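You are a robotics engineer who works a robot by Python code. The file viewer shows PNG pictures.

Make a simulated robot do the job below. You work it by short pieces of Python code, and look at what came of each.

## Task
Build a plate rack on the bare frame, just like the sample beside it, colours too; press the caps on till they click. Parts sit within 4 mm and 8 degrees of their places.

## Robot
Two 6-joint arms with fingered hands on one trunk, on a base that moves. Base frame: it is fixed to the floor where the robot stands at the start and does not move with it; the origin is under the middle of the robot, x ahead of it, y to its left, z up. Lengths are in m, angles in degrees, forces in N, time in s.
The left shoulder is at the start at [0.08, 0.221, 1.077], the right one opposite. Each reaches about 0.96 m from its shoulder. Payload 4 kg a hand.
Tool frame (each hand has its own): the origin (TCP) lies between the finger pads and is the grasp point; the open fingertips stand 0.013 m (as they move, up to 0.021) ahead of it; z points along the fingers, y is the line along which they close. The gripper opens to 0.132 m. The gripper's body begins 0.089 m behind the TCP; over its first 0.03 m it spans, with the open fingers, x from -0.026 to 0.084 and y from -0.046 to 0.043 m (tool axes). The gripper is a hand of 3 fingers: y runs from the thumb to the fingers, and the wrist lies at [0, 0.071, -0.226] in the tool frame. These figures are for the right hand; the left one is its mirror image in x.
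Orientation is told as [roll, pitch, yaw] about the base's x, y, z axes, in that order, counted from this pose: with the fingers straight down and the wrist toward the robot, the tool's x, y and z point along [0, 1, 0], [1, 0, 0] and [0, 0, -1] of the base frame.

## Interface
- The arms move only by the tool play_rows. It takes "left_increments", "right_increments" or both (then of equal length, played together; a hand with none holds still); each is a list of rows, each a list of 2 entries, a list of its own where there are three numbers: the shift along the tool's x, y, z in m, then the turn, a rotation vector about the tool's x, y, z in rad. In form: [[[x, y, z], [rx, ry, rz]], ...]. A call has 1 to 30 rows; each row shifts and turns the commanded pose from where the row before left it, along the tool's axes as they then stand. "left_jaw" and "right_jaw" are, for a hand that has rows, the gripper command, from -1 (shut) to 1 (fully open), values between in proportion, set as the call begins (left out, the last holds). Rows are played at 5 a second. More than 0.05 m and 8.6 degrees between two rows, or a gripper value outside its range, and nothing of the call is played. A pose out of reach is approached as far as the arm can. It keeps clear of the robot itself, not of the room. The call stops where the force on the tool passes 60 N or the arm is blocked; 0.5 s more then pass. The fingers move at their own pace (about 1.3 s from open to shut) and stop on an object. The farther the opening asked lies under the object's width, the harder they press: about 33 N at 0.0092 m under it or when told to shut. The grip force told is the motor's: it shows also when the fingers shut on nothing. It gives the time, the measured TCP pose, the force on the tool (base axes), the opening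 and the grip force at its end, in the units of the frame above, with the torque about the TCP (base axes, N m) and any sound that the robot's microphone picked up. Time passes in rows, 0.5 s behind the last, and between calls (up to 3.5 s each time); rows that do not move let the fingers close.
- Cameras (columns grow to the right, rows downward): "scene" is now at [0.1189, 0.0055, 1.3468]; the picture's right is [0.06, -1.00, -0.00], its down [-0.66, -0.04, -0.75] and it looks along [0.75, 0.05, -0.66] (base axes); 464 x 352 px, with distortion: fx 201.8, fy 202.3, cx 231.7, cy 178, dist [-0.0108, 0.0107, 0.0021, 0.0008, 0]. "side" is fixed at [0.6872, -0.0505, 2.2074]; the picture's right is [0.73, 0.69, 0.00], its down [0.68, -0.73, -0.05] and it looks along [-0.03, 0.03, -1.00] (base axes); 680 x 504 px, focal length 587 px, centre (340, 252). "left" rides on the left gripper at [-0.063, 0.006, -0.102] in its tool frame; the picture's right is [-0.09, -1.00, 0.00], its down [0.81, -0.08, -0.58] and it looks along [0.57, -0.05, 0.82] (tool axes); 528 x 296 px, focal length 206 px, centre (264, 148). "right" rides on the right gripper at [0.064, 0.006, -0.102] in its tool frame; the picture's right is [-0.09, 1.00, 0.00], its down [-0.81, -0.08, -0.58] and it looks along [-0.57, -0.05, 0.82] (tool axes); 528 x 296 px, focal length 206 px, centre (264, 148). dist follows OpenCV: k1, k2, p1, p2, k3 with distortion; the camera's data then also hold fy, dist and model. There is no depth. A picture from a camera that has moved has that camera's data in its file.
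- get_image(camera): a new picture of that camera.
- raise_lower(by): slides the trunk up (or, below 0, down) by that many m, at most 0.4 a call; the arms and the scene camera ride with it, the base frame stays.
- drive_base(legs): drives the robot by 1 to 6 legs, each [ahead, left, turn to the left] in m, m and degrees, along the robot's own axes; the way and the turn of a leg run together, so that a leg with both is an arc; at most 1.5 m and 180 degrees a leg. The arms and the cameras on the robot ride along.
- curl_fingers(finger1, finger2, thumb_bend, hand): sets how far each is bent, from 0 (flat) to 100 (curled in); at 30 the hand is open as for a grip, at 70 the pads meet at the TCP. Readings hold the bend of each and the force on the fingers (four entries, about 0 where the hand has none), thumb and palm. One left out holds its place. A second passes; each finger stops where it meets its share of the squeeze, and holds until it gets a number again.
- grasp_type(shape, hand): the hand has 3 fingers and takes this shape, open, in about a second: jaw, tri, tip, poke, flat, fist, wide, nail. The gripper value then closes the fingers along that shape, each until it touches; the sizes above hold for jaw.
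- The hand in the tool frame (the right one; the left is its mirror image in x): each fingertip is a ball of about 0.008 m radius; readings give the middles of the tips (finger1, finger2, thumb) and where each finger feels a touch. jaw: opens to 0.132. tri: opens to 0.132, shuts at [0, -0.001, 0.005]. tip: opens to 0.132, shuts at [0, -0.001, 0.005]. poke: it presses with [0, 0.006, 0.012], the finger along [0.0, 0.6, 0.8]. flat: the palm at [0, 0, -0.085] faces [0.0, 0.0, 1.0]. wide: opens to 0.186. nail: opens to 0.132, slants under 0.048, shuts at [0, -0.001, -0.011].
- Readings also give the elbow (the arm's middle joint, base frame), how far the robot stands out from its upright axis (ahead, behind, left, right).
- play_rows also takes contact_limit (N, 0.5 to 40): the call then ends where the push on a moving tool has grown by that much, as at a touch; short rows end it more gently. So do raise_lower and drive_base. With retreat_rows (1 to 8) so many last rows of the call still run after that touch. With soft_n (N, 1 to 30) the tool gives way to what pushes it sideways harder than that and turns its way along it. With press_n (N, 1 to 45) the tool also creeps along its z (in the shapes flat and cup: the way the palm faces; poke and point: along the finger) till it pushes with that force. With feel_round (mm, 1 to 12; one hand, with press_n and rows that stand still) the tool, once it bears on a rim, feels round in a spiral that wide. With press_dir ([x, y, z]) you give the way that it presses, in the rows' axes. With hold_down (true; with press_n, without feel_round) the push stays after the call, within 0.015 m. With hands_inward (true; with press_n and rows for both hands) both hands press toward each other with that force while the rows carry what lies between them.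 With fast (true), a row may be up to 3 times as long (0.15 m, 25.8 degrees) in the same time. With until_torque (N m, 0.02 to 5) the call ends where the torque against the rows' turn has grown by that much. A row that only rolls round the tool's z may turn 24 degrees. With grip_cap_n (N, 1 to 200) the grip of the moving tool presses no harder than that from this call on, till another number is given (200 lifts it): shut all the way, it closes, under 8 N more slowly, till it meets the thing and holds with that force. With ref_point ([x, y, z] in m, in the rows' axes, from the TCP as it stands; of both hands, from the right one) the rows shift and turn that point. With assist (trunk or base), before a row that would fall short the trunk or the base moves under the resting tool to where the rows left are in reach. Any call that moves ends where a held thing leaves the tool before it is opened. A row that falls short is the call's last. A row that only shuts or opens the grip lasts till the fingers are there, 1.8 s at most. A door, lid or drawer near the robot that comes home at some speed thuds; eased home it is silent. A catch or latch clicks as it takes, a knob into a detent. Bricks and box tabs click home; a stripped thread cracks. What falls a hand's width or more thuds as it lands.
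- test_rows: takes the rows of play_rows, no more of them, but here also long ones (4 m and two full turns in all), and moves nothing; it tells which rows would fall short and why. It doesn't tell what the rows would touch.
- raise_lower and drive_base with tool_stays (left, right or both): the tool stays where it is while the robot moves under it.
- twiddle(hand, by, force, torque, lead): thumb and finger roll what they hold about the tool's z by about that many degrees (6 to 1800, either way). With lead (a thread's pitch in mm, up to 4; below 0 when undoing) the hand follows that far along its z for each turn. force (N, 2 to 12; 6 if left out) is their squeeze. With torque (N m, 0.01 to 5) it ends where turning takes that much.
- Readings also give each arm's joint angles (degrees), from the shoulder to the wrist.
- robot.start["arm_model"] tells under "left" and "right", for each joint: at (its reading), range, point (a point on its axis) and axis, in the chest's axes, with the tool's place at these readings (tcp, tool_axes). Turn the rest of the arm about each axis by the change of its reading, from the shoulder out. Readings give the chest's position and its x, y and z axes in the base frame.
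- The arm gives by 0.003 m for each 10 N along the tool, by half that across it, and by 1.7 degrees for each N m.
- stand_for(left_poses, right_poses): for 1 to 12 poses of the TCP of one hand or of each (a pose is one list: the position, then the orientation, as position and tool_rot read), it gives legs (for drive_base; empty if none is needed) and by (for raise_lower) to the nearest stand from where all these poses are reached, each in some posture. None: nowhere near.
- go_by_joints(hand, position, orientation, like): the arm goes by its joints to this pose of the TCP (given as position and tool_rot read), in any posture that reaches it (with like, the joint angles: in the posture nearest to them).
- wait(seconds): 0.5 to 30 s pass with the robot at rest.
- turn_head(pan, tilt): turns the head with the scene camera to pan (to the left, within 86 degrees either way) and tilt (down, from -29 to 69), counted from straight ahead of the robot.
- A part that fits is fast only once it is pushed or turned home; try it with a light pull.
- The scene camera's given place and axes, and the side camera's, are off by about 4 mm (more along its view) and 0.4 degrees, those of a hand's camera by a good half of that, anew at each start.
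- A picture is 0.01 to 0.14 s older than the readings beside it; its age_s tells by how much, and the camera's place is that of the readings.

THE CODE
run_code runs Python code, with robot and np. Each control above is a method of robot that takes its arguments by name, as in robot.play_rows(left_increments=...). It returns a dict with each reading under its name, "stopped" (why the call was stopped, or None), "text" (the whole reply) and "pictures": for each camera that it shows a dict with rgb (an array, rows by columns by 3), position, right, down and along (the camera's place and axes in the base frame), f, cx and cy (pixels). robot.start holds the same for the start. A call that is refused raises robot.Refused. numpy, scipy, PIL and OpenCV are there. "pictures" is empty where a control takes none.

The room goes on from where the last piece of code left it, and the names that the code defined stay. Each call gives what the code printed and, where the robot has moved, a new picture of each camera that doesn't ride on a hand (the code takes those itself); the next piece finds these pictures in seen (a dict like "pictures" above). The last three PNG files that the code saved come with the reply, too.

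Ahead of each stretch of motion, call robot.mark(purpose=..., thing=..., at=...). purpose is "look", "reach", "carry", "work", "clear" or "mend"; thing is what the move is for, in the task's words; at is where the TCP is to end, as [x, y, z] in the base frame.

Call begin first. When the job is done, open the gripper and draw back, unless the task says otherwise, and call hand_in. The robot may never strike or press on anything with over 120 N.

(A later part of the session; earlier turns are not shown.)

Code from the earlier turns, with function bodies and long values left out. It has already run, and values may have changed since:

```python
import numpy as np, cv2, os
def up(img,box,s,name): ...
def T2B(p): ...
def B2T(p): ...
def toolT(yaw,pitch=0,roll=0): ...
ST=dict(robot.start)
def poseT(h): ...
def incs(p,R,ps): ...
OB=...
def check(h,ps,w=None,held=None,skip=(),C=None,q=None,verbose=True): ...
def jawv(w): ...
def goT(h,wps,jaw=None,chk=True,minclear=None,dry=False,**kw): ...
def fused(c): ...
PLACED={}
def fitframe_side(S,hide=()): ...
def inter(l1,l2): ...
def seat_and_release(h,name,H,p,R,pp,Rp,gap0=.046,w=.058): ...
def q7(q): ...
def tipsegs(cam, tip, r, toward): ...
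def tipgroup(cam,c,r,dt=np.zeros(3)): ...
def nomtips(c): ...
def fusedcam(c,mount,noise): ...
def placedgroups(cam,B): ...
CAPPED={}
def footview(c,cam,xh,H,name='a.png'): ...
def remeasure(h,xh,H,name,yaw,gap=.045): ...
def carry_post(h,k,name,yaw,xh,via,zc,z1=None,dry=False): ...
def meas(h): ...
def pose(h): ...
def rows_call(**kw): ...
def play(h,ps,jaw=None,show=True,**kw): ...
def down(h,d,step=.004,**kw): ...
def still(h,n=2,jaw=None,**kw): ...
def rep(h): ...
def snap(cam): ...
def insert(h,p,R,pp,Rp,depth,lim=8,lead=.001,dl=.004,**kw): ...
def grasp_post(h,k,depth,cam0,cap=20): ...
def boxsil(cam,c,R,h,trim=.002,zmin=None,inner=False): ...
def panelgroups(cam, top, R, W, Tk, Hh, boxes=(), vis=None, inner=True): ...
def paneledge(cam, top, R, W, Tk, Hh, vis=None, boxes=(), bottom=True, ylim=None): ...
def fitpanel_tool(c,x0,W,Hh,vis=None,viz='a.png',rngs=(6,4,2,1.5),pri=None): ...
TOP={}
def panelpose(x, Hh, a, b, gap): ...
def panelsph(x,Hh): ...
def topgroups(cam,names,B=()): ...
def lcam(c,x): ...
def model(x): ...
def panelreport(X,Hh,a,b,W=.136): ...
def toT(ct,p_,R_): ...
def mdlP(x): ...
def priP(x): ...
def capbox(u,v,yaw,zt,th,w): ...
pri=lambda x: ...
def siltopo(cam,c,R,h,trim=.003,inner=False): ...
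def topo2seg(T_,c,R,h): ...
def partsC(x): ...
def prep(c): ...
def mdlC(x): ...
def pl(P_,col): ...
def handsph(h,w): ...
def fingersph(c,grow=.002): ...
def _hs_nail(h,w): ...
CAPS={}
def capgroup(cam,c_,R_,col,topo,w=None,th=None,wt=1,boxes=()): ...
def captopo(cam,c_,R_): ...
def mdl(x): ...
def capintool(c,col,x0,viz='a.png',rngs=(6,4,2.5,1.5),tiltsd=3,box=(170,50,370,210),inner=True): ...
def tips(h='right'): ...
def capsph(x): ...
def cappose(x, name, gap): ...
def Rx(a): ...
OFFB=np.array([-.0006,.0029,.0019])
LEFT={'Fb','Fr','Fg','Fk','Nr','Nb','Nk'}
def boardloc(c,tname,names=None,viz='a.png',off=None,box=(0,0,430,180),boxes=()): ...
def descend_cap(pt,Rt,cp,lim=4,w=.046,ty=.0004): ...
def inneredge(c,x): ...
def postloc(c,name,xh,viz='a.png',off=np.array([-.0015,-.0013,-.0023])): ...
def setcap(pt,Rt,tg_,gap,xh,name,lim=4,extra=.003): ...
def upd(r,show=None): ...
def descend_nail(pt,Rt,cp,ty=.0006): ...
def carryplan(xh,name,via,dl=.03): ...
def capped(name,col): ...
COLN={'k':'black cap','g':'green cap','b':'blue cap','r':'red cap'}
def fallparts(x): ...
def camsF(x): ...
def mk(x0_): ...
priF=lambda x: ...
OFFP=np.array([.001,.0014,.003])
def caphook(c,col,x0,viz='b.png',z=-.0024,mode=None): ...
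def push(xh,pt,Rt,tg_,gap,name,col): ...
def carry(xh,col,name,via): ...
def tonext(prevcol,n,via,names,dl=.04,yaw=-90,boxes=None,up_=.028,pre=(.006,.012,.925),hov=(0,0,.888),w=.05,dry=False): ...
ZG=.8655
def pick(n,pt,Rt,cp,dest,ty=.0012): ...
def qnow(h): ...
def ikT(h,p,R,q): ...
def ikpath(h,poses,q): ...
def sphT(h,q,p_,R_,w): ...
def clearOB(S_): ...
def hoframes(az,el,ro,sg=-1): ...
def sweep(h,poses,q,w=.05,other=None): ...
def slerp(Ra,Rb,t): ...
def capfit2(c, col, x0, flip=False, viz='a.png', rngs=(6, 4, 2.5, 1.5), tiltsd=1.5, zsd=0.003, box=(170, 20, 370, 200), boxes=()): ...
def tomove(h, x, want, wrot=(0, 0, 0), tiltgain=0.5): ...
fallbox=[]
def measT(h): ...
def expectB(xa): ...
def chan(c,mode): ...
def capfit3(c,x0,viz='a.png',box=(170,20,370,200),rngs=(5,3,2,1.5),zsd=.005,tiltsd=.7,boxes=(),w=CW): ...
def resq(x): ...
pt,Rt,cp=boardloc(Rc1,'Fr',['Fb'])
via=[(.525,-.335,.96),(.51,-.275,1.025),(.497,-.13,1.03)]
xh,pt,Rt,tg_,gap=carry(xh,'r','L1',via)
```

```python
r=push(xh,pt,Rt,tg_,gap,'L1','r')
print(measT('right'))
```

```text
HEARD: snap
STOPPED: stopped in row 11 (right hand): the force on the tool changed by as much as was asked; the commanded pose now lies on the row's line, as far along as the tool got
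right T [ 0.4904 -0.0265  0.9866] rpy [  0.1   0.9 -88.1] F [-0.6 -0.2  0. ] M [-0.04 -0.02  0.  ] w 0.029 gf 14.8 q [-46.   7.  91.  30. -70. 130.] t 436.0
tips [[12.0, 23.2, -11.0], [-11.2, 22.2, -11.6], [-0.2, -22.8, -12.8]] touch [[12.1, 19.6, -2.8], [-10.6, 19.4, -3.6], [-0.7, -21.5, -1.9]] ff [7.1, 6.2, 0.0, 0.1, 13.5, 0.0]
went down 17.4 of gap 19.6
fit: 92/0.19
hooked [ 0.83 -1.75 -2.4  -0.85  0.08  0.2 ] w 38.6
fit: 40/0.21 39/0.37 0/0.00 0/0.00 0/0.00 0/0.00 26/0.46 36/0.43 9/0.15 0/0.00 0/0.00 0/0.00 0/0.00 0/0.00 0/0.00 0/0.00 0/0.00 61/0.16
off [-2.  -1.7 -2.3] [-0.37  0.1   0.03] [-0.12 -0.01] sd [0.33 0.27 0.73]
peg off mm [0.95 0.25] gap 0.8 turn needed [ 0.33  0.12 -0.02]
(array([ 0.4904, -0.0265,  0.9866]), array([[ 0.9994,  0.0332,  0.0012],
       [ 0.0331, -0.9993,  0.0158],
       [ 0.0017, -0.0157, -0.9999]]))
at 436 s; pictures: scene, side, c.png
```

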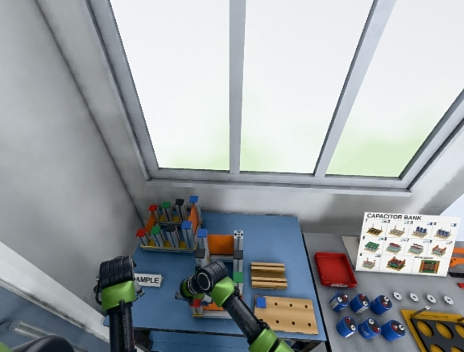

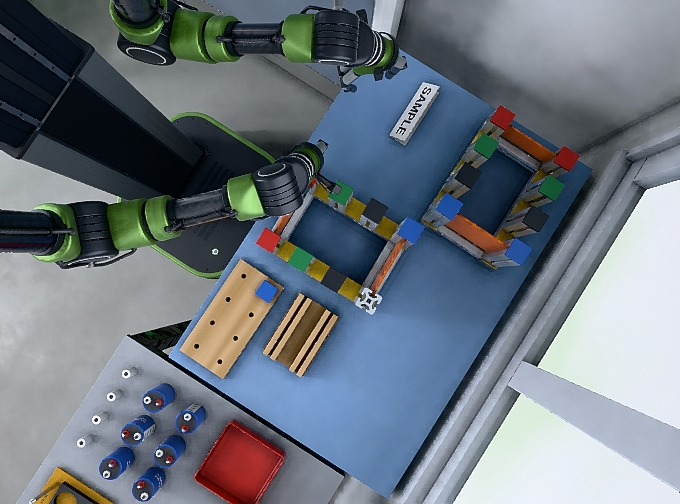

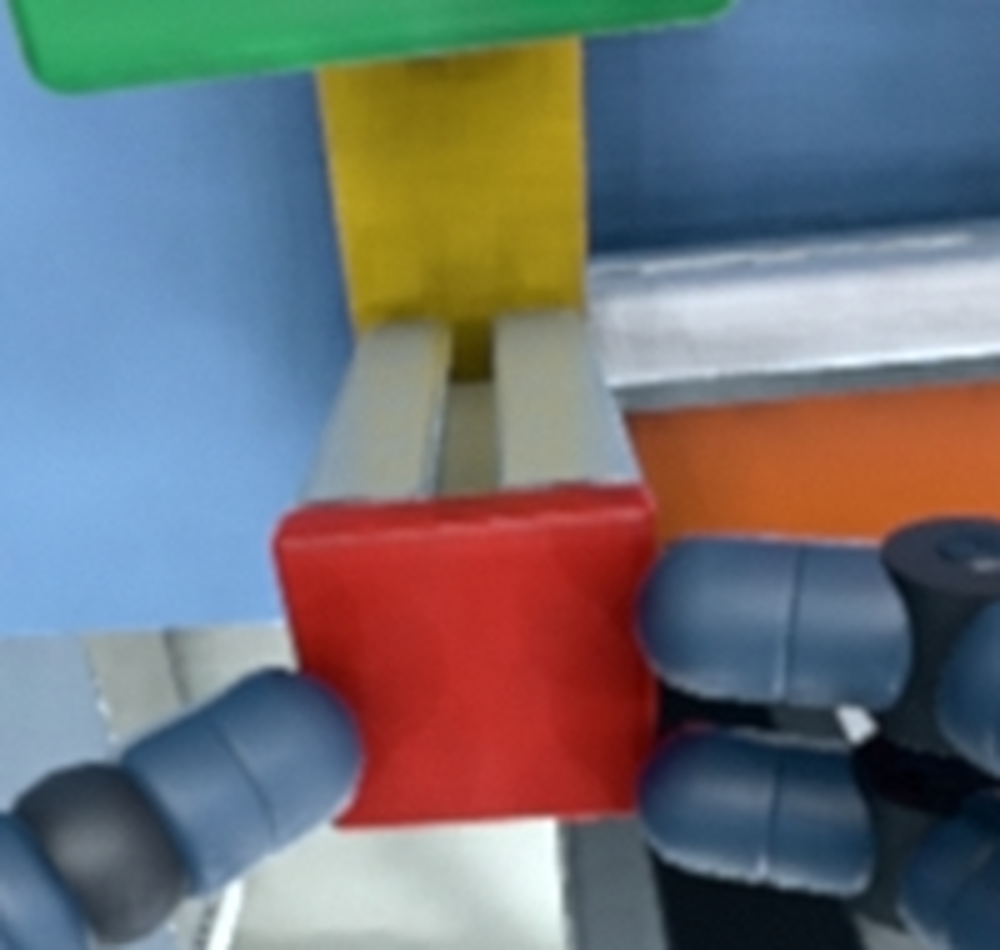

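```python
capped('L1','r')
print(CAPS,LEFT,CAPPED,list(OB.keys()))
print(TOP,PLACED)
```

```text
{'Fb': array([ 0.5376, -0.2893, -0.8   ]), 'Fr': array([ 0.5367, -0.3532, -0.8   ]), 'Fg': array([ 0.5359, -0.4172, -0.8   ]), 'Fk': array([ 0.535 , -0.4812, -0.8   ]), 'Nr': array([ 0.4736, -0.2884, -0.8   ]), 'Nb': array([ 0.4727, -0.3524, -0.8   ]), 'Nk': array([ 0.4719, -0.4164, -0.8   ]), 'Ng': array([ 0.471 , -0.4803, -0.8   ])} {'Fb'} {'R3': 'k', 'L3': 'k', 'R2': 'g', 'L4': 'b', 'R1': 'r', 'L2': 'g', 'L1': 'r'} ['top', 'wall', 'handle', 'window', 'shelf', 'sample', 'sign', 'frame', 'holder', 'board', 'table2', 'PR1', 'PR2', 'PR4', 'doorframe', 'PL1', 'PL2', 'PL3', 'PL4', 'PR3', 'panT', 'panS', 'CFb']
{'R1': array([ 0.4936, -0.1869,  1.8395]), 'R2': array([ 0.5736, -0.1843,  1.8742]), 'R4': array([ 0.7338, -0.179 ,  1.9374]), 'L1': array([ 0.4888, -0.0271,  1.7648]), 'L2': array([ 0.5686, -0.024 ,  1.9522]), 'L3': array([ 0.6487, -0.0213,  1.8168]), 'L4': array([ 0.7285, -0.0191,  2.1428]), 'R3': array([ 0.6535, -0.1812,  1.8685])} {'R1': 0.08, 'R2': 0.11, 'R4': 0.17, 'L1': 0.08, 'L2': 0.11, 'L3': 0.14, 'L4': 0.17, 'R3': 0.14}
at 436 s; pictures: none, as the robot has not moved
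```

```python
for via,pre in (([(.50,-.14,1.04),(.525,-.305,1.03)],(0,-.014,.925)),([(.49,-.14,1.035),(.52,-.30,1.025)],(0,-.014,.93)),([(.49,-.16,1.03),(.525,-.31,1.02)],(0,-.016,.935))):
    tonext('r','Fb',via,[],pre=pre,hov=(0,-.003,.888),dry=True)
print(OFFB,OFFP,fallbox)
```

```text
rows 14 joint margin (np.float64(18.1), 'j6', 8) max dq 7 q end [ -8.  -3.  86.  40. -79.  92.] | clear: hand-PR2 11mm@13, hand-PL1 15mm@0, hand-PR1 16mm@13, hand-CFb 25mm@13, hand-frame 29mm@13, hand-panS 30mm@0
[[ 0.49  -0.027  0.995]
 [ 0.491 -0.039  1.014]
 [ 0.494 -0.073  1.025]
 [ 0.497 -0.11   1.033]
 [ 0.501 -0.147  1.038]
 [ 0.507 -0.184  1.037]
 [ 0.512 -0.222  1.035]
 [ 0.518 -0.259  1.033]
 [ 0.524 -0.293  1.027]
 [ 0.529 -0.305  1.001]
 [ 0.533 -0.304  0.963]
 [ 0.537 -0.301  0.926]
 [ 0.537 -0.293  0.899]
 [ 0.537 -0.289  0.89 ]]
rows 14 joint margin (np.float64(19.4), 'j6', 8) max dq 7 q end [ -8.  -3.  86.  40. -79.  92.] | clear: hand-PR2 11mm@13, hand-PL1 15mm@0, hand-PR1 16mm@13, hand-CFb 25mm@13, hand-frame 29mm@13, hand-panS 30mm@0
[[ 0.49  -0.027  0.995]
 [ 0.49  -0.039  1.013]
 [ 0.49  -0.072  1.023]
 [ 0.49  -0.109  1.029]
 [ 0.492 -0.145  1.034]
 [ 0.498 -0.181  1.032]
 [ 0.505 -0.218  1.03 ]
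 [ 0.511 -0.254  1.028]
 [ 0.518 -0.288  1.023]
 [ 0.525 -0.301  0.998]
 [ 0.532 -0.302  0.961]
 [ 0.537 -0.3    0.925]
 [ 0.537 -0.292  0.899]
 [ 0.537 -0.289  0.89 ]]
rows 14 joint margin (np.float64(19.1), 'j6', 8) max dq 7 q end [ -8.  -3.  86.  40. -79.  92.] | clear: hand-PR2 11mm@13, hand-PL1 15mm@0, hand-PR1 16mm@13, hand-CFb 25mm@13, hand-frame 29mm@13, hand-panS 30mm@0
[[ 0.49  -0.027  0.995]
 [ 0.49  -0.039  1.013]
 [ 0.49  -0.073  1.02 ]
 [ 0.49  -0.111  1.024]
 [ 0.491 -0.148  1.028]
 [ 0.496 -0.185  1.028]
 [ 0.504 -0.221  1.026]
 [ 0.513 -0.258  1.023]
 [ 0.521 -0.293  1.02 ]
 [ 0.528 -0.308  0.999]
 [ 0.534 -0.307  0.962]
 [ 0.537 -0.301  0.925]
 [ 0.537 -0.292  0.899]
 [ 0.537 -0.289  0.89 ]]
[-0.0006  0.0029  0.0019] [0.001  0.0014 0.003 ] []
at 436 s; pictures: none, as the robot has not moved
```

```python
v_=CAPS['Fb'];Rg=toolT(-90+v_[2]);print(ZG)
pc_,Rc_=poseT('right')
for w_ in (.05,.045,.03):
    ps=goT('right',[(pc_+[0,0,.028],Rc_),(np.array((.50,-.14,1.04)),Rg),(np.array((.525,-.305,1.03)),Rg),(np.r_[v_[:2],0]+(0,-.014,.925),Rg),(np.r_[v_[:2],.888],Rg),(np.r_[v_[:2],ZG],Rg)],w=w_,dry=True,dl=.01,skip=('CFb','board'))
print(OB['frame'],OB['PR1'],OB['PR2'])
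```

```text
0.8655
rows 50 joint margin (np.float64(16.9), 'j6', 31) max dq 2 q end [ -8.  -2.  81.  41. -76.  89.] | clear: hand-PR2 10mm@47, hand-PL1 11mm@0, hand-frame 12mm@49, hand-PR1 16mm@47, hand-top 18mm@49, hand-panS 24mm@0
rows 50 joint margin (np.float64(16.9), 'j6', 31) max dq 2 q end [ -8.  -2.  81.  41. -76.  89.] | clear: hand-PL1 9mm@0, hand-PR2 11mm@47, hand-frame 12mm@49, hand-PR1 17mm@47, hand-top 18mm@49, hand-panS 24mm@0
rows 50 joint margin (np.float64(16.9), 'j6', 31) max dq 2 q end [ -8.  -2.  81.  41. -76.  89.] | clear: hand-PL1 6mm@0, hand-PR2 14mm@47, hand-frame 15mm@49, hand-top 18mm@49, hand-PR1 19mm@47, hand-panS 24mm@0
(np.float64(0.6108), np.float64(-0.1024), 0.144, 0.1, 0.85, 0.898, 1.843) (np.float64(0.4934349450680787), np.float64(-0.18621792100038695), 0.02, 0.02, 0.89, 0.986, 1.843) (np.float64(0.5733935614983153), np.float64(-0.18364505128695335), 0.02, 0.02, 0.89, 1.016, 1.843)
at 436 s; pictures: none, as the robot has not moved
```

```python
Rc1,pt,Rt,cp=tonext('r','Fb',[(.50,-.14,1.04),(.525,-.305,1.03)],[],pre=(0,-.014,.925),hov=(0,-.003,.888))
```

```text
rows 14 joint margin (np.float64(18.1), 'j6', 8) max dq 7 q end [ -8.  -3.  86.  40. -79.  92.] | clear: hand-PR2 11mm@13, hand-PL1 15mm@0, hand-PR1 16mm@13, hand-CFb 25mm@13, hand-frame 29mm@13, hand-panS 30mm@0
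right T [ 0.4903 -0.0268  0.9861] rpy [  0.2   1.  -88. ] F [-0.3 -0.7  0.5] M [0.05 0.   0.  ] w 0.05 gf 0.1 q [-46.   7.  91.  30. -69. 130.] t 437.1
rows 14 joint margin (np.float64(18.1), 'j6', 8) max dq 7 q end [ -8.  -3.  86.  40. -79.  92.] | clear: hand-PR2 11mm@13, hand-PL1 15mm@0, hand-PR1 16mm@13, hand-CFb 25mm@13, hand-frame 29mm@13, hand-panS 30mm@0
right T [ 0.5379 -0.2888  0.8897] rpy [  0.2   0.1 -90.7] F [-0.6 -0.1 -0.4] M [0.   0.   0.02] w 0.05 gf 0.1 q [ -8.  -4.  87.  40. -79.  91.] t 441.3
fit: 98/0.26 164/0.19
off [-0.9 -3.4 -2.1] [-0.05  0.5  -0.01] cap [ 0.5375 -0.2893 -1.838 ] tool [ 0.5366 -0.2928  0.8873] [ -0.3332   0.0286 -90.7132]
at 441 s; pictures: scene, side, c.png, a.png
```

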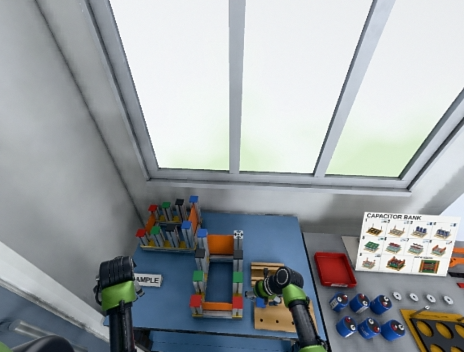

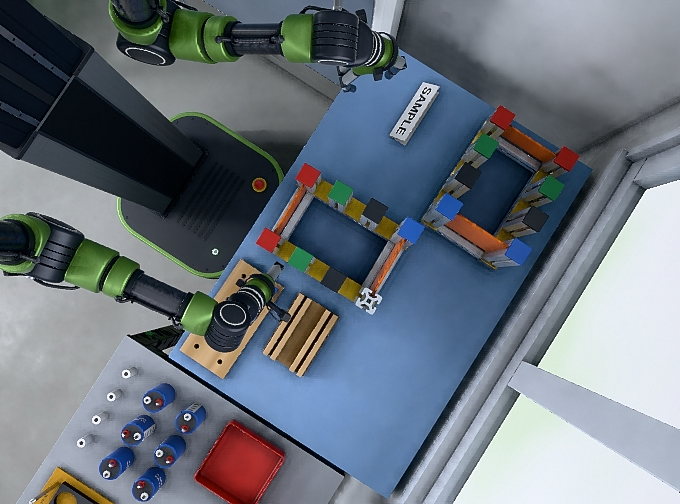

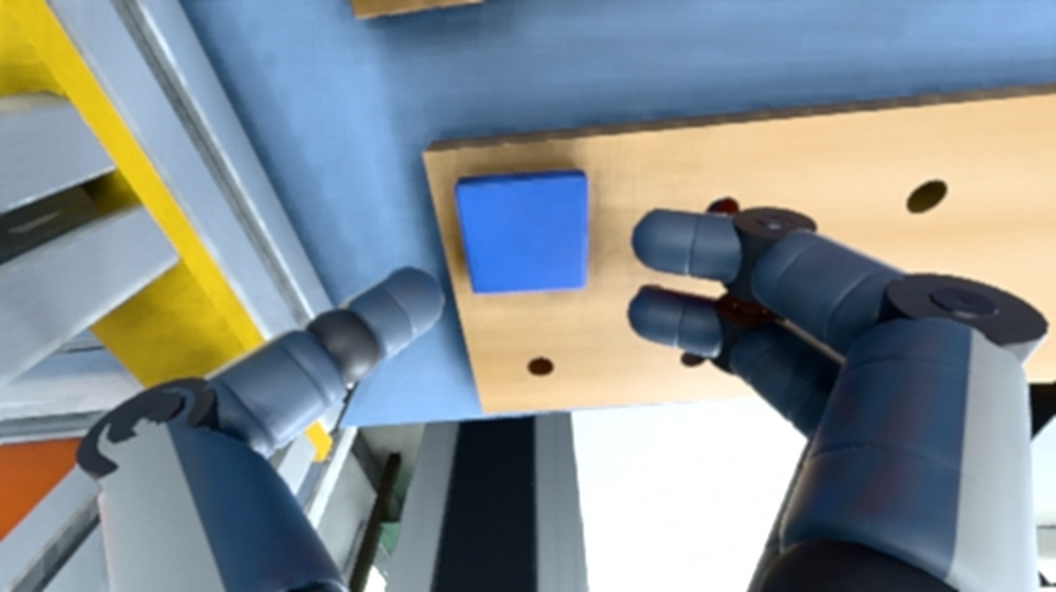

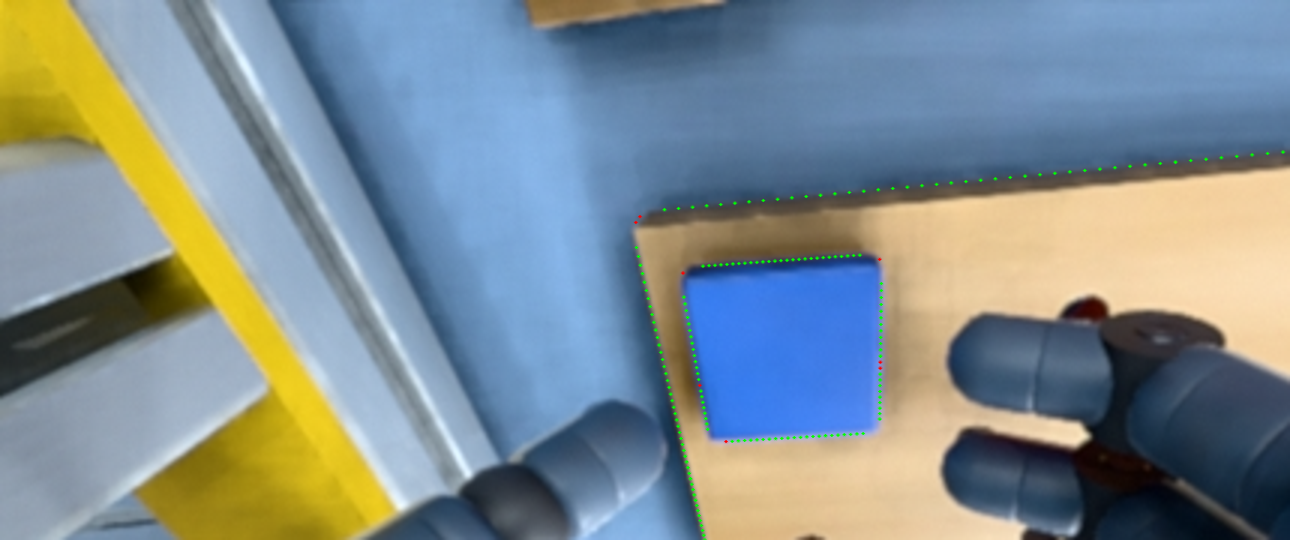

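```python
xh=pick('Fb',pt,Rt,cp,'R4')
print(xh)
```

```text
d [ 0.0008  0.0023 -0.0218] a [-0.0216 -0.1995 -1.1249]
right T [ 0.5383 -0.2859  0.8688] rpy [  0.2   0.1 -91.7] F [-0.2  0.9  1.1] M [-0.02  0.   -0.02] w 0.05 gf 0.0 q [ -8.  -3.  82.  41. -75.  90.] t 442.6
tips [[12.8, 32.6, -10.5], [-11.7, 32.9, -9.7], [-0.5, -33.9, -9.8]] touch [] ff [0.0, 0.1, 0.0, 0.0, 0.0, 0.1]
fit: 148/0.15
before closing [ 0.36 -1.68 -4.47  0.03  0.8   0.26]
right T [ 0.5374 -0.2885  0.87  ] rpy [  0.2   0.2 -91.7] F [ 0.4 -0.9  2.9] M [ 0.09 -0.02 -0.01] w 0.0298 gf 9.5 q [ -8.  -3.  82.  41. -75.  90.] t 444.2
tips [[12.0, 23.0, -11.3], [-12.1, 22.8, -11.3], [0.9, -23.2, -12.5]] touch [[12.0, 19.0, -3.3], [-10.0, 18.9, -2.6], [-0.4, -21.0, -4.0]] ff [2.9, 2.8, 0.0, 0.1, 6.4, 0.0]
right T [ 0.5394 -0.2873  0.8758] rpy [  0.2   0.1 -91.7] F [-0.4 -0.3 -0.3] M [ 0.03 -0.02 -0.05] w 0.0291 gf 15.3 q [ -8.  -4.  84.  41. -76.  91.] t 445.4
tips [[12.0, 23.0, -11.3], [-12.1, 22.8, -11.3], [-0.4, -23.2, -12.5]] touch [[11.7, 17.8, -2.6], [-10.5, 17.5, -3.2], [-0.5, -22.3, -3.0]] ff [5.8, 5.8, 0.0, 0.1, 12.5, 0.1]
fit: 100/0.08
held [ 0.17 -2.41 -2.42 -0.95 -0.48 -0.02]
fit: 99/0.09
hooked [ 0.1  -2.4  -2.4  -0.95 -0.17  0.03] w 39.07
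[ 0.0001 -0.0024 -0.0024 -0.9506 -0.1709  0.0317]
at 445 s; pictures: scene, side, a.png
```

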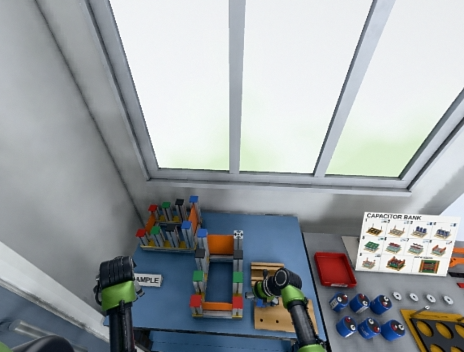

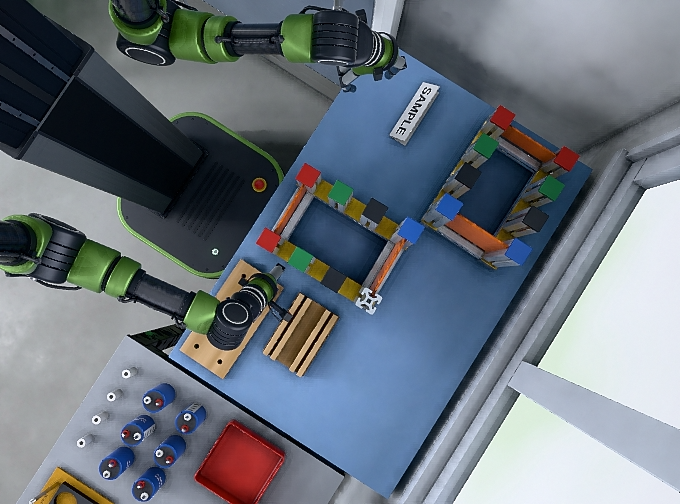

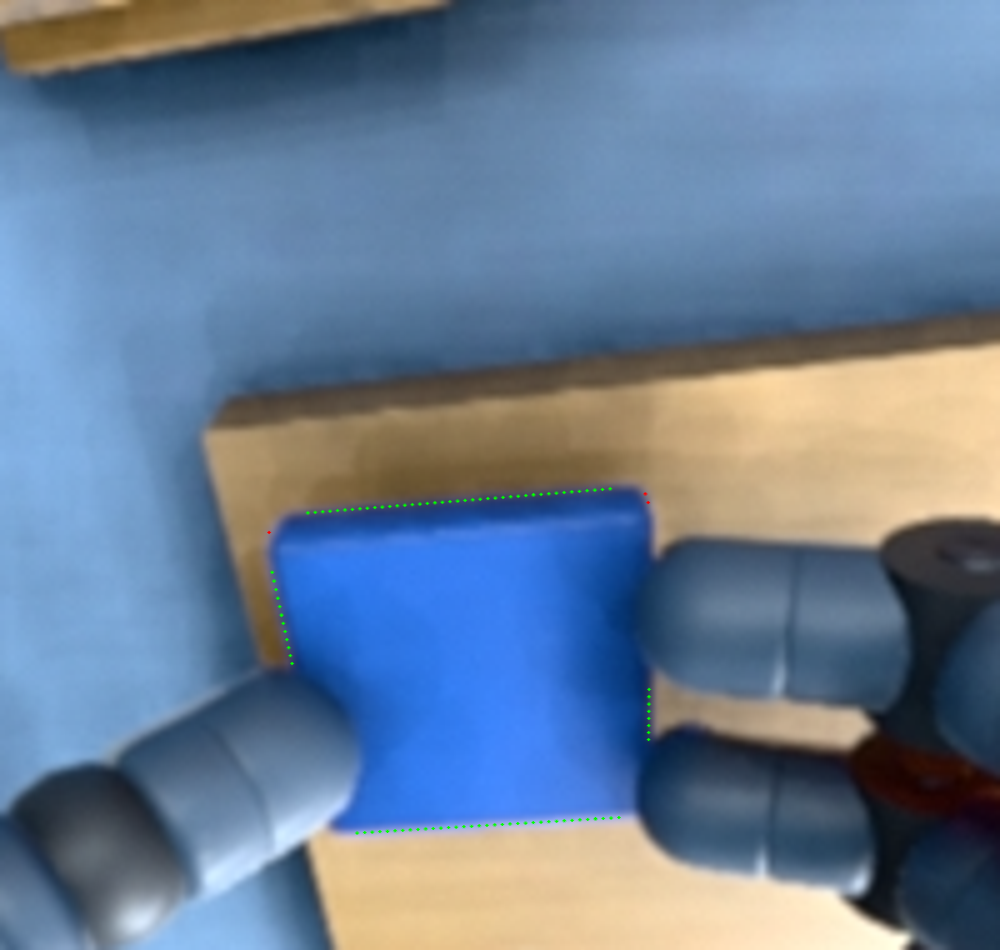

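```python
LEFT.discard('Fb');OB.pop('CFb',None)
xh_lift=xh.copy()
for via in ([(.56,-.305,.95),(.66,-.29,1.08),(.728,-.245,1.108)],[(.55,-.305,.94),(.66,-.28,1.08),(.725,-.235,1.11)],[(.55,-.303,.935),(.68,-.272,1.095)]):
    ps=carryplan(xh,'R4',via)
    print(np.round([B2T(p_[0]) for p_ in ps],3))
```

```text
rows 17 joint margin (np.float64(12.9), 'j6', 9) max dq 5 q end [-16.  31.  73.  40. -92. 109.] | clear: held-board 2mm@0, held-PR4 9mm@16, hand-PR2 12mm@0, held-top 14mm@0, hand-PR1 21mm@0, held-panT 21mm@16
[[ 0.539 -0.288  0.882]
 [ 0.541 -0.29   0.895]
 [ 0.547 -0.295  0.917]
 [ 0.558 -0.301  0.943]
 [ 0.573 -0.303  0.966]
 [ 0.59  -0.3    0.989]
 [ 0.607 -0.298  1.012]
 [ 0.625 -0.295  1.034]
 [ 0.642 -0.293  1.057]
 [ 0.661 -0.287  1.076]
 [ 0.682 -0.275  1.089]
 [ 0.705 -0.26   1.098]
 [ 0.723 -0.242  1.106]
 [ 0.732 -0.217  1.108]
 [ 0.734 -0.196  1.103]
 [ 0.735 -0.184  1.096]
 [ 0.735 -0.18   1.094]]
rows 17 joint margin (np.float64(13.7), 'j6', 10) max dq 5 q end [-16.  31.  73.  40. -92. 109.] | clear: held-board 2mm@0, held-PR4 9mm@16, hand-PR2 13mm@0, held-top 14mm@0, hand-PR1 20mm@0, held-panT 21mm@16
[[ 0.539 -0.288  0.882]
 [ 0.54  -0.29   0.895]
 [ 0.544 -0.296  0.917]
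 [ 0.554 -0.302  0.941]
 [ 0.569 -0.301  0.964]
 [ 0.586 -0.297  0.986]
 [ 0.603 -0.293  1.008]
 [ 0.62  -0.289  1.03 ]
 [ 0.638 -0.285  1.052]
 [ 0.656 -0.28   1.072]
 [ 0.675 -0.269  1.087]
 [ 0.697 -0.254  1.097]
 [ 0.717 -0.238  1.106]
 [ 0.729 -0.216  1.108]
 [ 0.733 -0.195  1.103]
 [ 0.734 -0.184  1.096]
 [ 0.735 -0.18   1.094]]
rows 16 joint margin (np.float64(13.7), 'j6', 9) max dq 5 q end [-16.  31.  73.  40. -92. 109.] | clear: held-board 2mm@0, held-PR4 9mm@15, hand-PR2 13mm@0, held-top 14mm@0, hand-PR1 20mm@0, held-panT 21mm@15
[[ 0.539 -0.288  0.882]
 [ 0.541 -0.29   0.896]
 [ 0.546 -0.296  0.919]
 [ 0.558 -0.3    0.944]
 [ 0.576 -0.297  0.967]
 [ 0.595 -0.292  0.99 ]
 [ 0.613 -0.288  1.013]
 [ 0.632 -0.284  1.036]
 [ 0.65  -0.279  1.058]
 [ 0.669 -0.274  1.081]
 [ 0.687 -0.261  1.095]
 [ 0.704 -0.238  1.101]
 [ 0.721 -0.214  1.105]
 [ 0.731 -0.195  1.102]
 [ 0.734 -0.184  1.096]
 [ 0.735 -0.18   1.094]]
at 445 s; pictures: none, as the robot has not moved
```

```python
out=carry(xh,'b','R4',[(.55,-.305,.94),(.66,-.28,1.08),(.725,-.235,1.11)])
if out is not None: xh,pt,Rt,tg_,gap=out
print(out is not None)
```

```text
rows 17 joint margin (np.float64(13.7), 'j6', 10) max dq 5 q end [-16.  31.  73.  40. -92. 109.] | clear: held-board 2mm@0, held-PR4 9mm@16, hand-PR2 13mm@0, held-top 14mm@0, hand-PR1 20mm@0, held-panT 21mm@16
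right T [ 0.7353 -0.1792  1.0921] rpy [  0.2   0.6 -88.2] F [-0.1 -0.3 -0.2] M [ 0.03 -0.05 -0.01] w 0.0291 gf 15.0 q [-16.  30.  75.  39. -92. 110.] t 449.3
tips [[12.0, 23.0, -11.3], [-12.1, 22.8, -11.3], [-0.4, -23.2, -12.5]] touch [[12.6, 17.6, -2.5], [-11.2, 18.0, -2.9], [-0.1, -22.2, -2.0]] ff [5.9, 5.9, 0.1, 0.1, 12.7, 0.0]
fit: 98/0.20
hooked [ 0.44 -2.41 -2.4  -0.49 -0.14  0.56] w 38.83
fit: 0/0.00 0/0.00 0/0.00 0/0.00 0/0.00 0/0.00 15/0.11 38/0.48 49/0.29 6/0.21 26/0.48 2/0.15 4/0.48 5/1.08 81/0.32 36/0.16 52/0.78 79/0.15 0/0.00 0/0.00 0/0.00 76/0.21
off [-2.  -1.5 -2.9] [ 0.04  0.19 -0.03] [-0.12  0.03] sd [0.24 0.24 0.6 ]
peg off mm [-0.15  0.27] gap 17.2 turn needed [-0.19 -0.13  0.7 ]
True
at 449 s; pictures: scene, side, c.png, b.png, a.png
```

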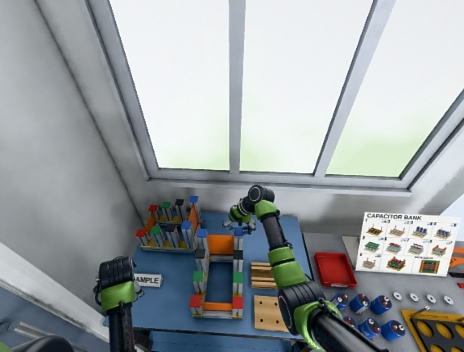

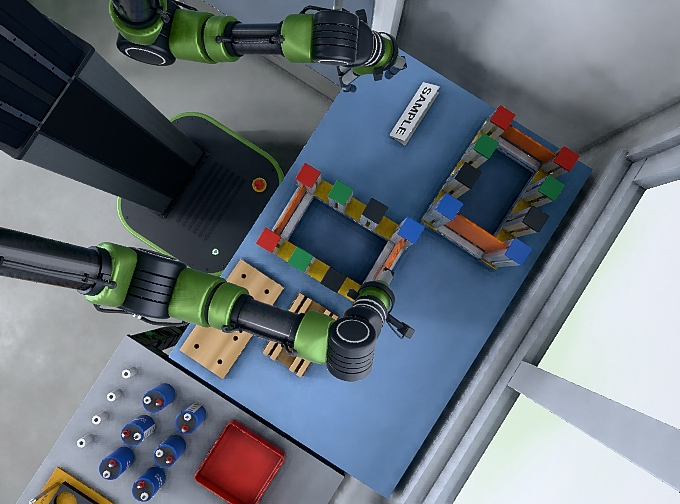

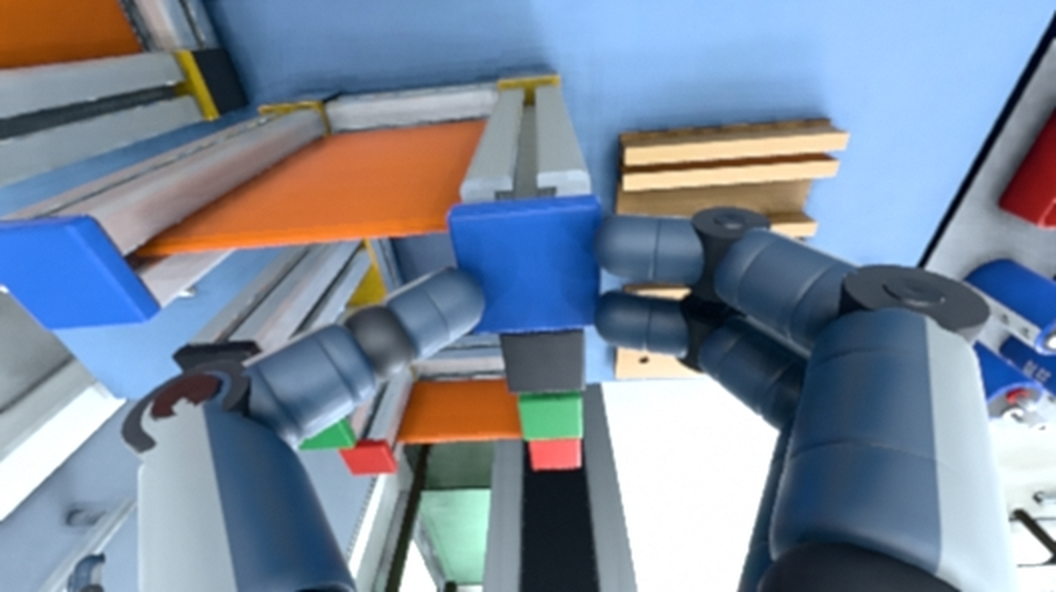

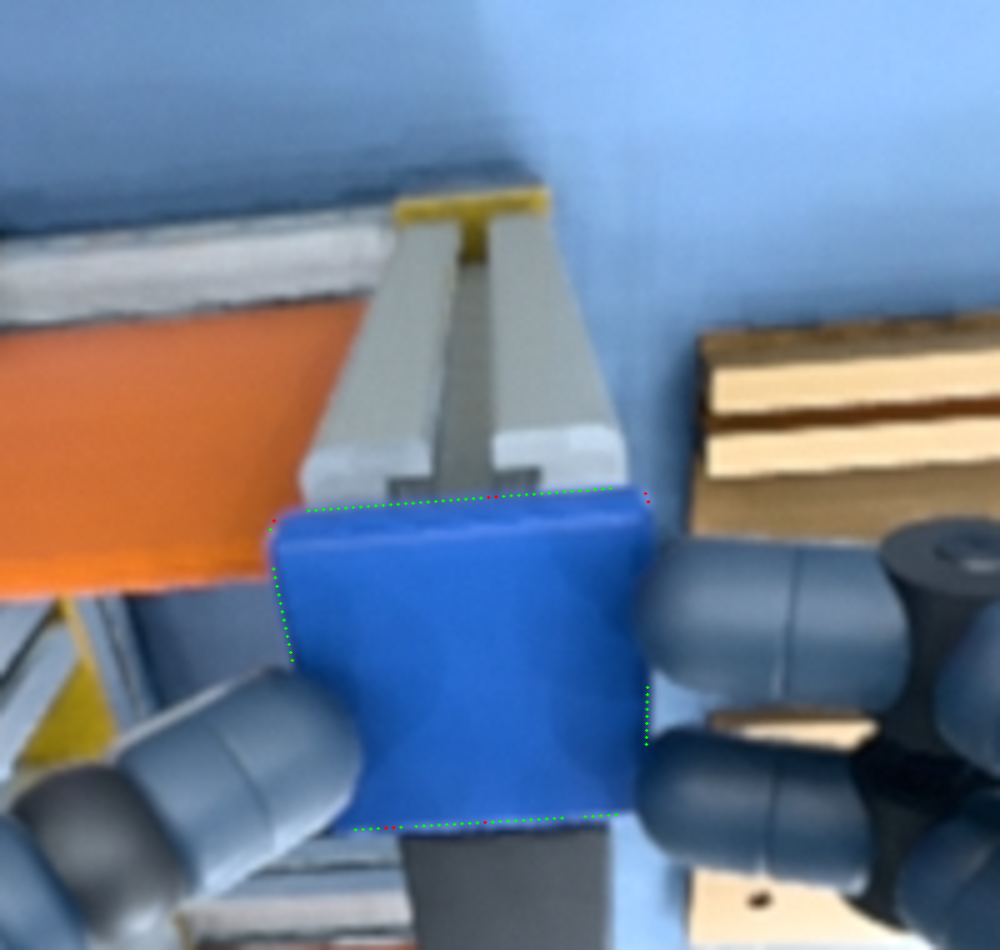

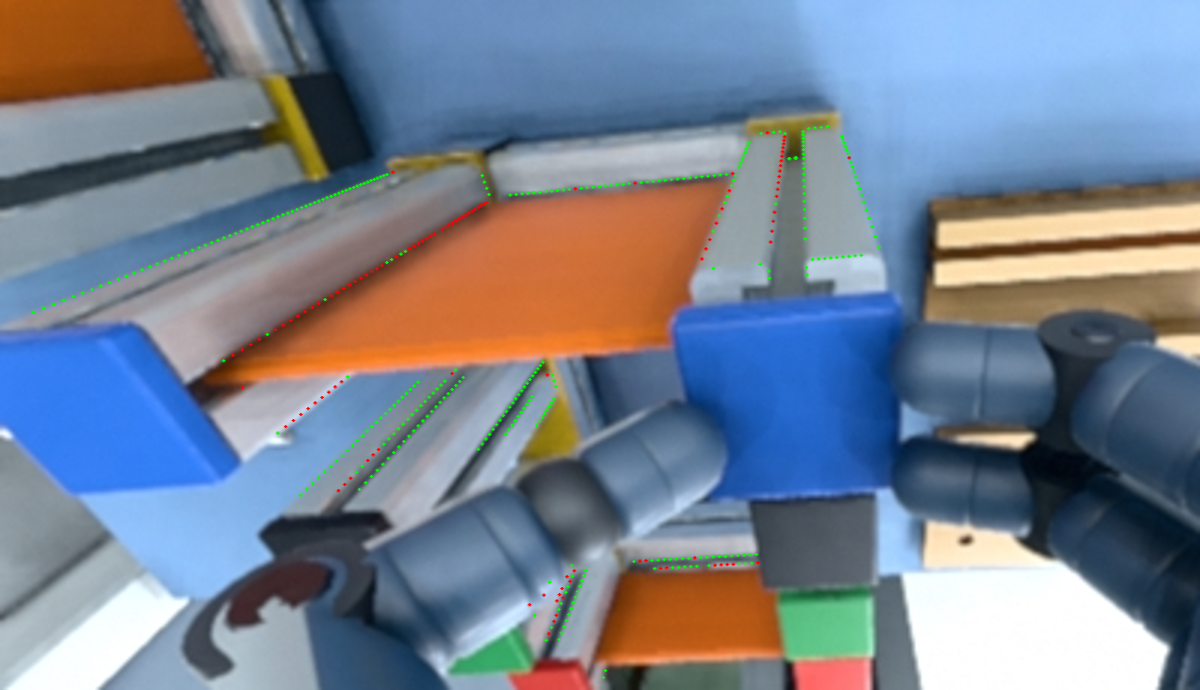

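```python
r=push(xh,pt,Rt,tg_,gap,'R4','b')
print(measT('right'))
```

```text
HEARD: snap
STOPPED: stopped in row 10 (right hand): the force on the tool changed by as much as was asked; the commanded pose now lies on the row's line, as far along as the tool got
right T [ 0.7349 -0.1785  1.0754] rpy [  0.2   0.5 -87.7] F [-0.1 -1.8  0.3] M [-0.12  0.01 -0.01] w 0.0308 gf 14.8 q [-16.  30.  72.  39. -91. 108.] t 451.7
tips [[12.0, 23.0, -11.3], [-12.1, 22.8, -11.3], [-0.2, -22.6, -13.4]] touch [[12.2, 17.6, -4.2], [-11.3, 17.8, -2.9], [-1.2, -22.0, -2.7]] ff [7.2, 7.1, 0.0, 0.0, 13.3, 0.0]
went down 16.7 of gap 17.2
fit: 101/0.16
hooked [ 0.16 -2.72 -2.4  -0.44 -0.2   0.67] w 39.24
fit: 0/0.00 0/0.00 0/0.00 0/0.00 0/0.00 0/0.00 0/0.00 46/0.28 54/0.47 6/0.62 32/0.45 4/0.82 9/0.46 10/1.01 68/0.41 33/0.13 55/0.68 86/0.09 0/0.00 1/0.24 0/0.00 82/0.20
off [-0.7 -0.8 -2.5] [ 0.1   0.2  -0.11] [-0.14  0.09] sd [0.28 0.24 0.91]
peg off mm [0.39 1.04] gap -0.2 turn needed [-0.14 -0.3   0.34]
(array([ 0.7349, -0.1785,  1.0754]), array([[ 0.9992,  0.0401,  0.0031],
       [ 0.0401, -0.9992,  0.0089],
       [ 0.0035, -0.0087, -1.    ]]))
at 452 s; pictures: scene, side, c.png
```

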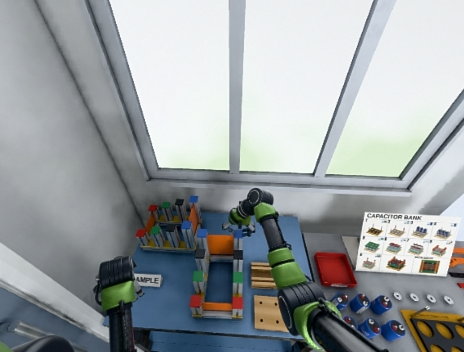

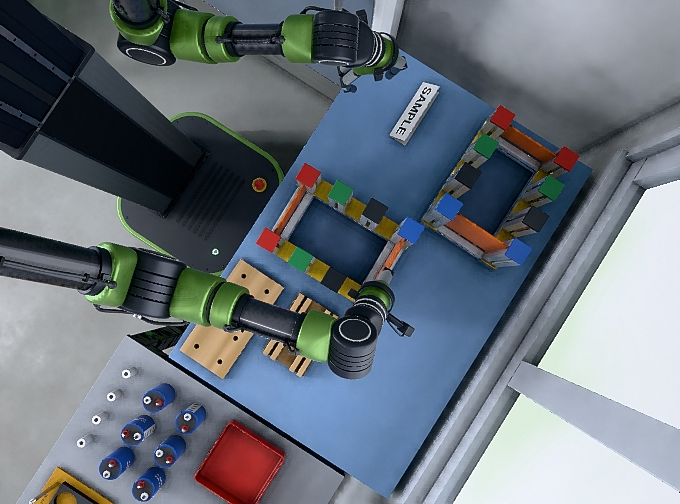

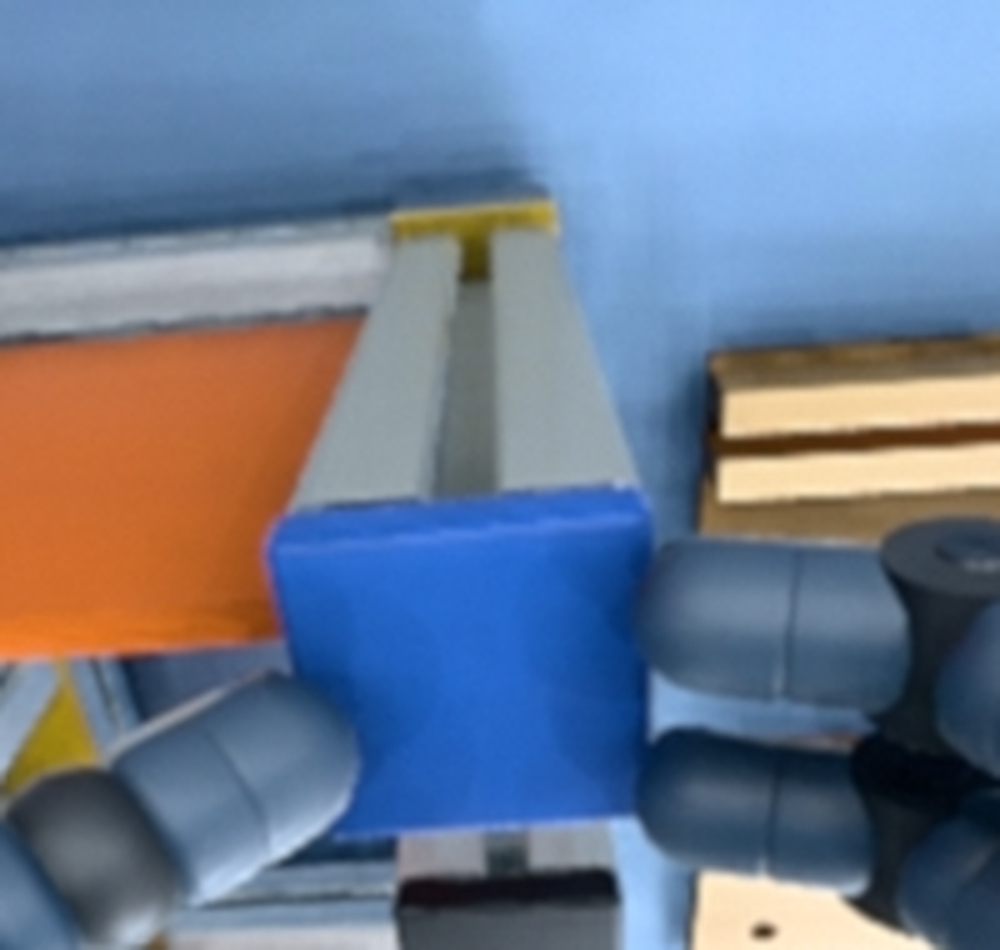

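```python
capped('R4','b')
print(OB['panT'],OB['PR4'],OB['PR3'])
pc_,Rc_=poseT('right')
for end,yw in (((.56,-.47,1.09),-112),((.58,-.45,1.10),-105),((.60,-.42,1.10),-100)):
    for w_ in (.05,.132):
        ps=goT('right',[(pc_+[0,0,.035],Rc_),(np.array((.70,-.29,1.125)),toolT(-92)),(np.array(end),toolT(yw))],w=w_,dry=True,dl=.04)
print(ST.get('left_shape'),ST['left_grip_width'],poseT('left'))
```

```text
(np.float64(0.731160067958371), np.float64(-0.09904918790075111), 0.003, 0.068, 0.898, 1.058, 1.9) (np.float64(0.7333107943587884), np.float64(-0.1784993118600862), 0.02, 0.02, 0.89, 1.076, 1.843) (np.float64(0.6533521779285519), np.float64(-0.18107218157351979), 0.02, 0.02, 0.89, 1.046, 1.843)
rows 12 joint margin (np.float64(6.0), 'j6', 11) max dq 6 q end [  20.    1.  116.   43. -109.  109.] | clear: hand-PR4 15mm@0, hand-panT 30mm@0, hand-PR3 63mm@0, hand-PL4 82mm@0, hand-PL3 118mm@0, hand-PR2 145mm@0
rows 12 joint margin (np.float64(6.0), 'j6', 11) max dq 6 q end [  20.    1.  116.   43. -109.  109.] | clear: hand-panT 30mm@0, hand-PR4 45mm@2, hand-PL4 55mm@0, hand-PR3 81mm@0, hand-PL3 94mm@0, hand-sample 123mm@0
rows 11 joint margin (np.float64(3.3), 'j6', 10) max dq 6 q end [  17.    4.  113.   44. -112.  107.] | clear: hand-PR4 15mm@0, hand-panT 30mm@0, hand-PR3 64mm@0, hand-PL4 82mm@0, hand-PL3 118mm@0, hand-PR2 145mm@0
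rows 11 joint margin (np.float64(3.3), 'j6', 10) max dq 6 q end [  17.    4.  113.   44. -112.  107.] | clear: hand-panT 30mm@0, hand-PR4 44mm@2, hand-PL4 55mm@0, hand-PR3 81mm@0, hand-PL3 94mm@0, hand-sample 123mm@0
rows 10 joint margin (np.float64(3.7), 'j6', 9) max dq 6 q end [  12.    7.  110.   44. -111.  107.] | clear: hand-PR4 15mm@0, hand-panT 30mm@0, hand-PR3 64mm@0, hand-PL4 82mm@0, hand-PL3 118mm@0, hand-PR2 145mm@0
rows 10 joint margin (np.float64(3.7), 'j6', 9) max dq 6 q end [  12.    7.  110.   44. -111.  107.] | clear: hand-panT 31mm@0, hand-PR4 44mm@2, hand-PL4 55mm@0, hand-PR3 81mm@0, hand-PL3 94mm@0, hand-sample 124mm@0
jaw 0.0591 (array([0.4996, 0.1907, 1.0701]), array([[ 0.7071, -0.7071, -0.0011],
       [-0.7071, -0.7071, -0.0011],
       [-0.    ,  0.0016, -1.    ]]))
at 452 s; pictures: none, as the robot has not moved
```

```python
check('left',[pose('left')],w=.132)
end=np.array((.57,-.46,1.085))
robot.mark(purpose='clear',thing=COLN['b'],at=T2B(end).tolist())
still('right',1,jaw=jawv(.05));tips()
pc_,Rc_=poseT('right')
ps=goT('right',[(pc_+[0,0,.035],Rc_),(np.array((.70,-.29,1.12)),toolT(-94)),(end,toolT(-112))],w=.132,dry=True,dl=.04)
p_,R_=pose('right');rows_=incs(p_,R_,ps)
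r=rows_call(right_increments=rows_,right_jaw=1,left_increments=[[[0,0,0],[0,0,0]]]*len(rows_),left_jaw=1,grip_cap_n=200)
rep('right');rep('left')
```

```text
rows 1 joint margin (np.float64(13.3), 'j7', 0) max dq 0 q end [  23.  -14.  126.  -15.  -75. -159.] | clear: hand-doorframe 120mm@0, hand-wall 129mm@0, hand-PL1 151mm@0, hand-sign 159mm@0, hand-PL2 162mm@0, arm-doorframe 162mm@0
right T [ 0.7356 -0.1791  1.0748] rpy [  0.3   0.6 -87.6] F [ 0.6 -0.  -0.4] M [ 0.   -0.04  0.01] w 0.0493 gf 0.1 q [-16.  30.  72.  39. -90. 108.] t 452.9
tips [[12.0, 33.1, -9.9], [-11.9, 32.9, -10.4], [-0.2, -33.0, -11.1]] touch [] ff [0.0, 0.1, 0.1, 0.0, 0.0, 0.0]
rows 12 joint margin (np.float64(8.0), 'j6', 11) max dq 6 q end [  18.    1.  114.   42. -107.  109.] | clear: hand-panT 30mm@0, hand-PR4 43mm@2, hand-PL4 54mm@0, hand-PR3 81mm@0, hand-PL3 94mm@0, hand-sample 123mm@0
right T [ 0.5697 -0.4605  1.085 ] rpy [   0.2    0.1 -111.5] F [ 0.1  0.4 -0.1] M [0.   0.07 0.01] w 0.1312 gf 0.0 q [  19.    1.  114.   42. -108.  109.] t 455.8
left T [0.4987 0.1915 1.0694] rpy [  -0.1   -0.3 -135. ] F [ 0.9 -1.2  0. ] M [-0.01  0.   -0.02] w 0.1312 gf 0.0 q [  23.  -14.  126.  -14.  -75. -159.] t 455.8
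at 456 s; pictures: scene, side
```

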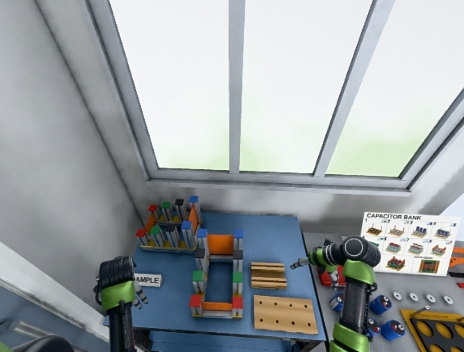

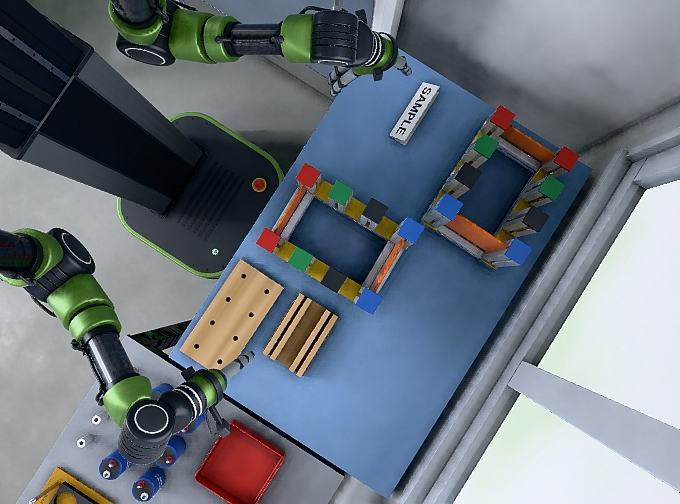

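```python
S=snap('side');Cs=snap('scene');Cl=snap('left');Cr=snap('right')
up(S['rgb'],(240,90,600,330),4,'a.png')
up(Cs['rgb'],(120,185,280,330),7,'b.png')
from PIL import Image
im=np.vstack([Cl['rgb'],Cr['rgb']]);Image.fromarray(im).resize((528*2,592*2),Image.LANCZOS).save('c.png')
print(fitframe_side(S))
```

```text
fit: 53/0.21 32/0.14 30/0.04
[ 0.6107 -0.1024  1.8192]
at 456 s; pictures: a.png, b.png, c.png
```

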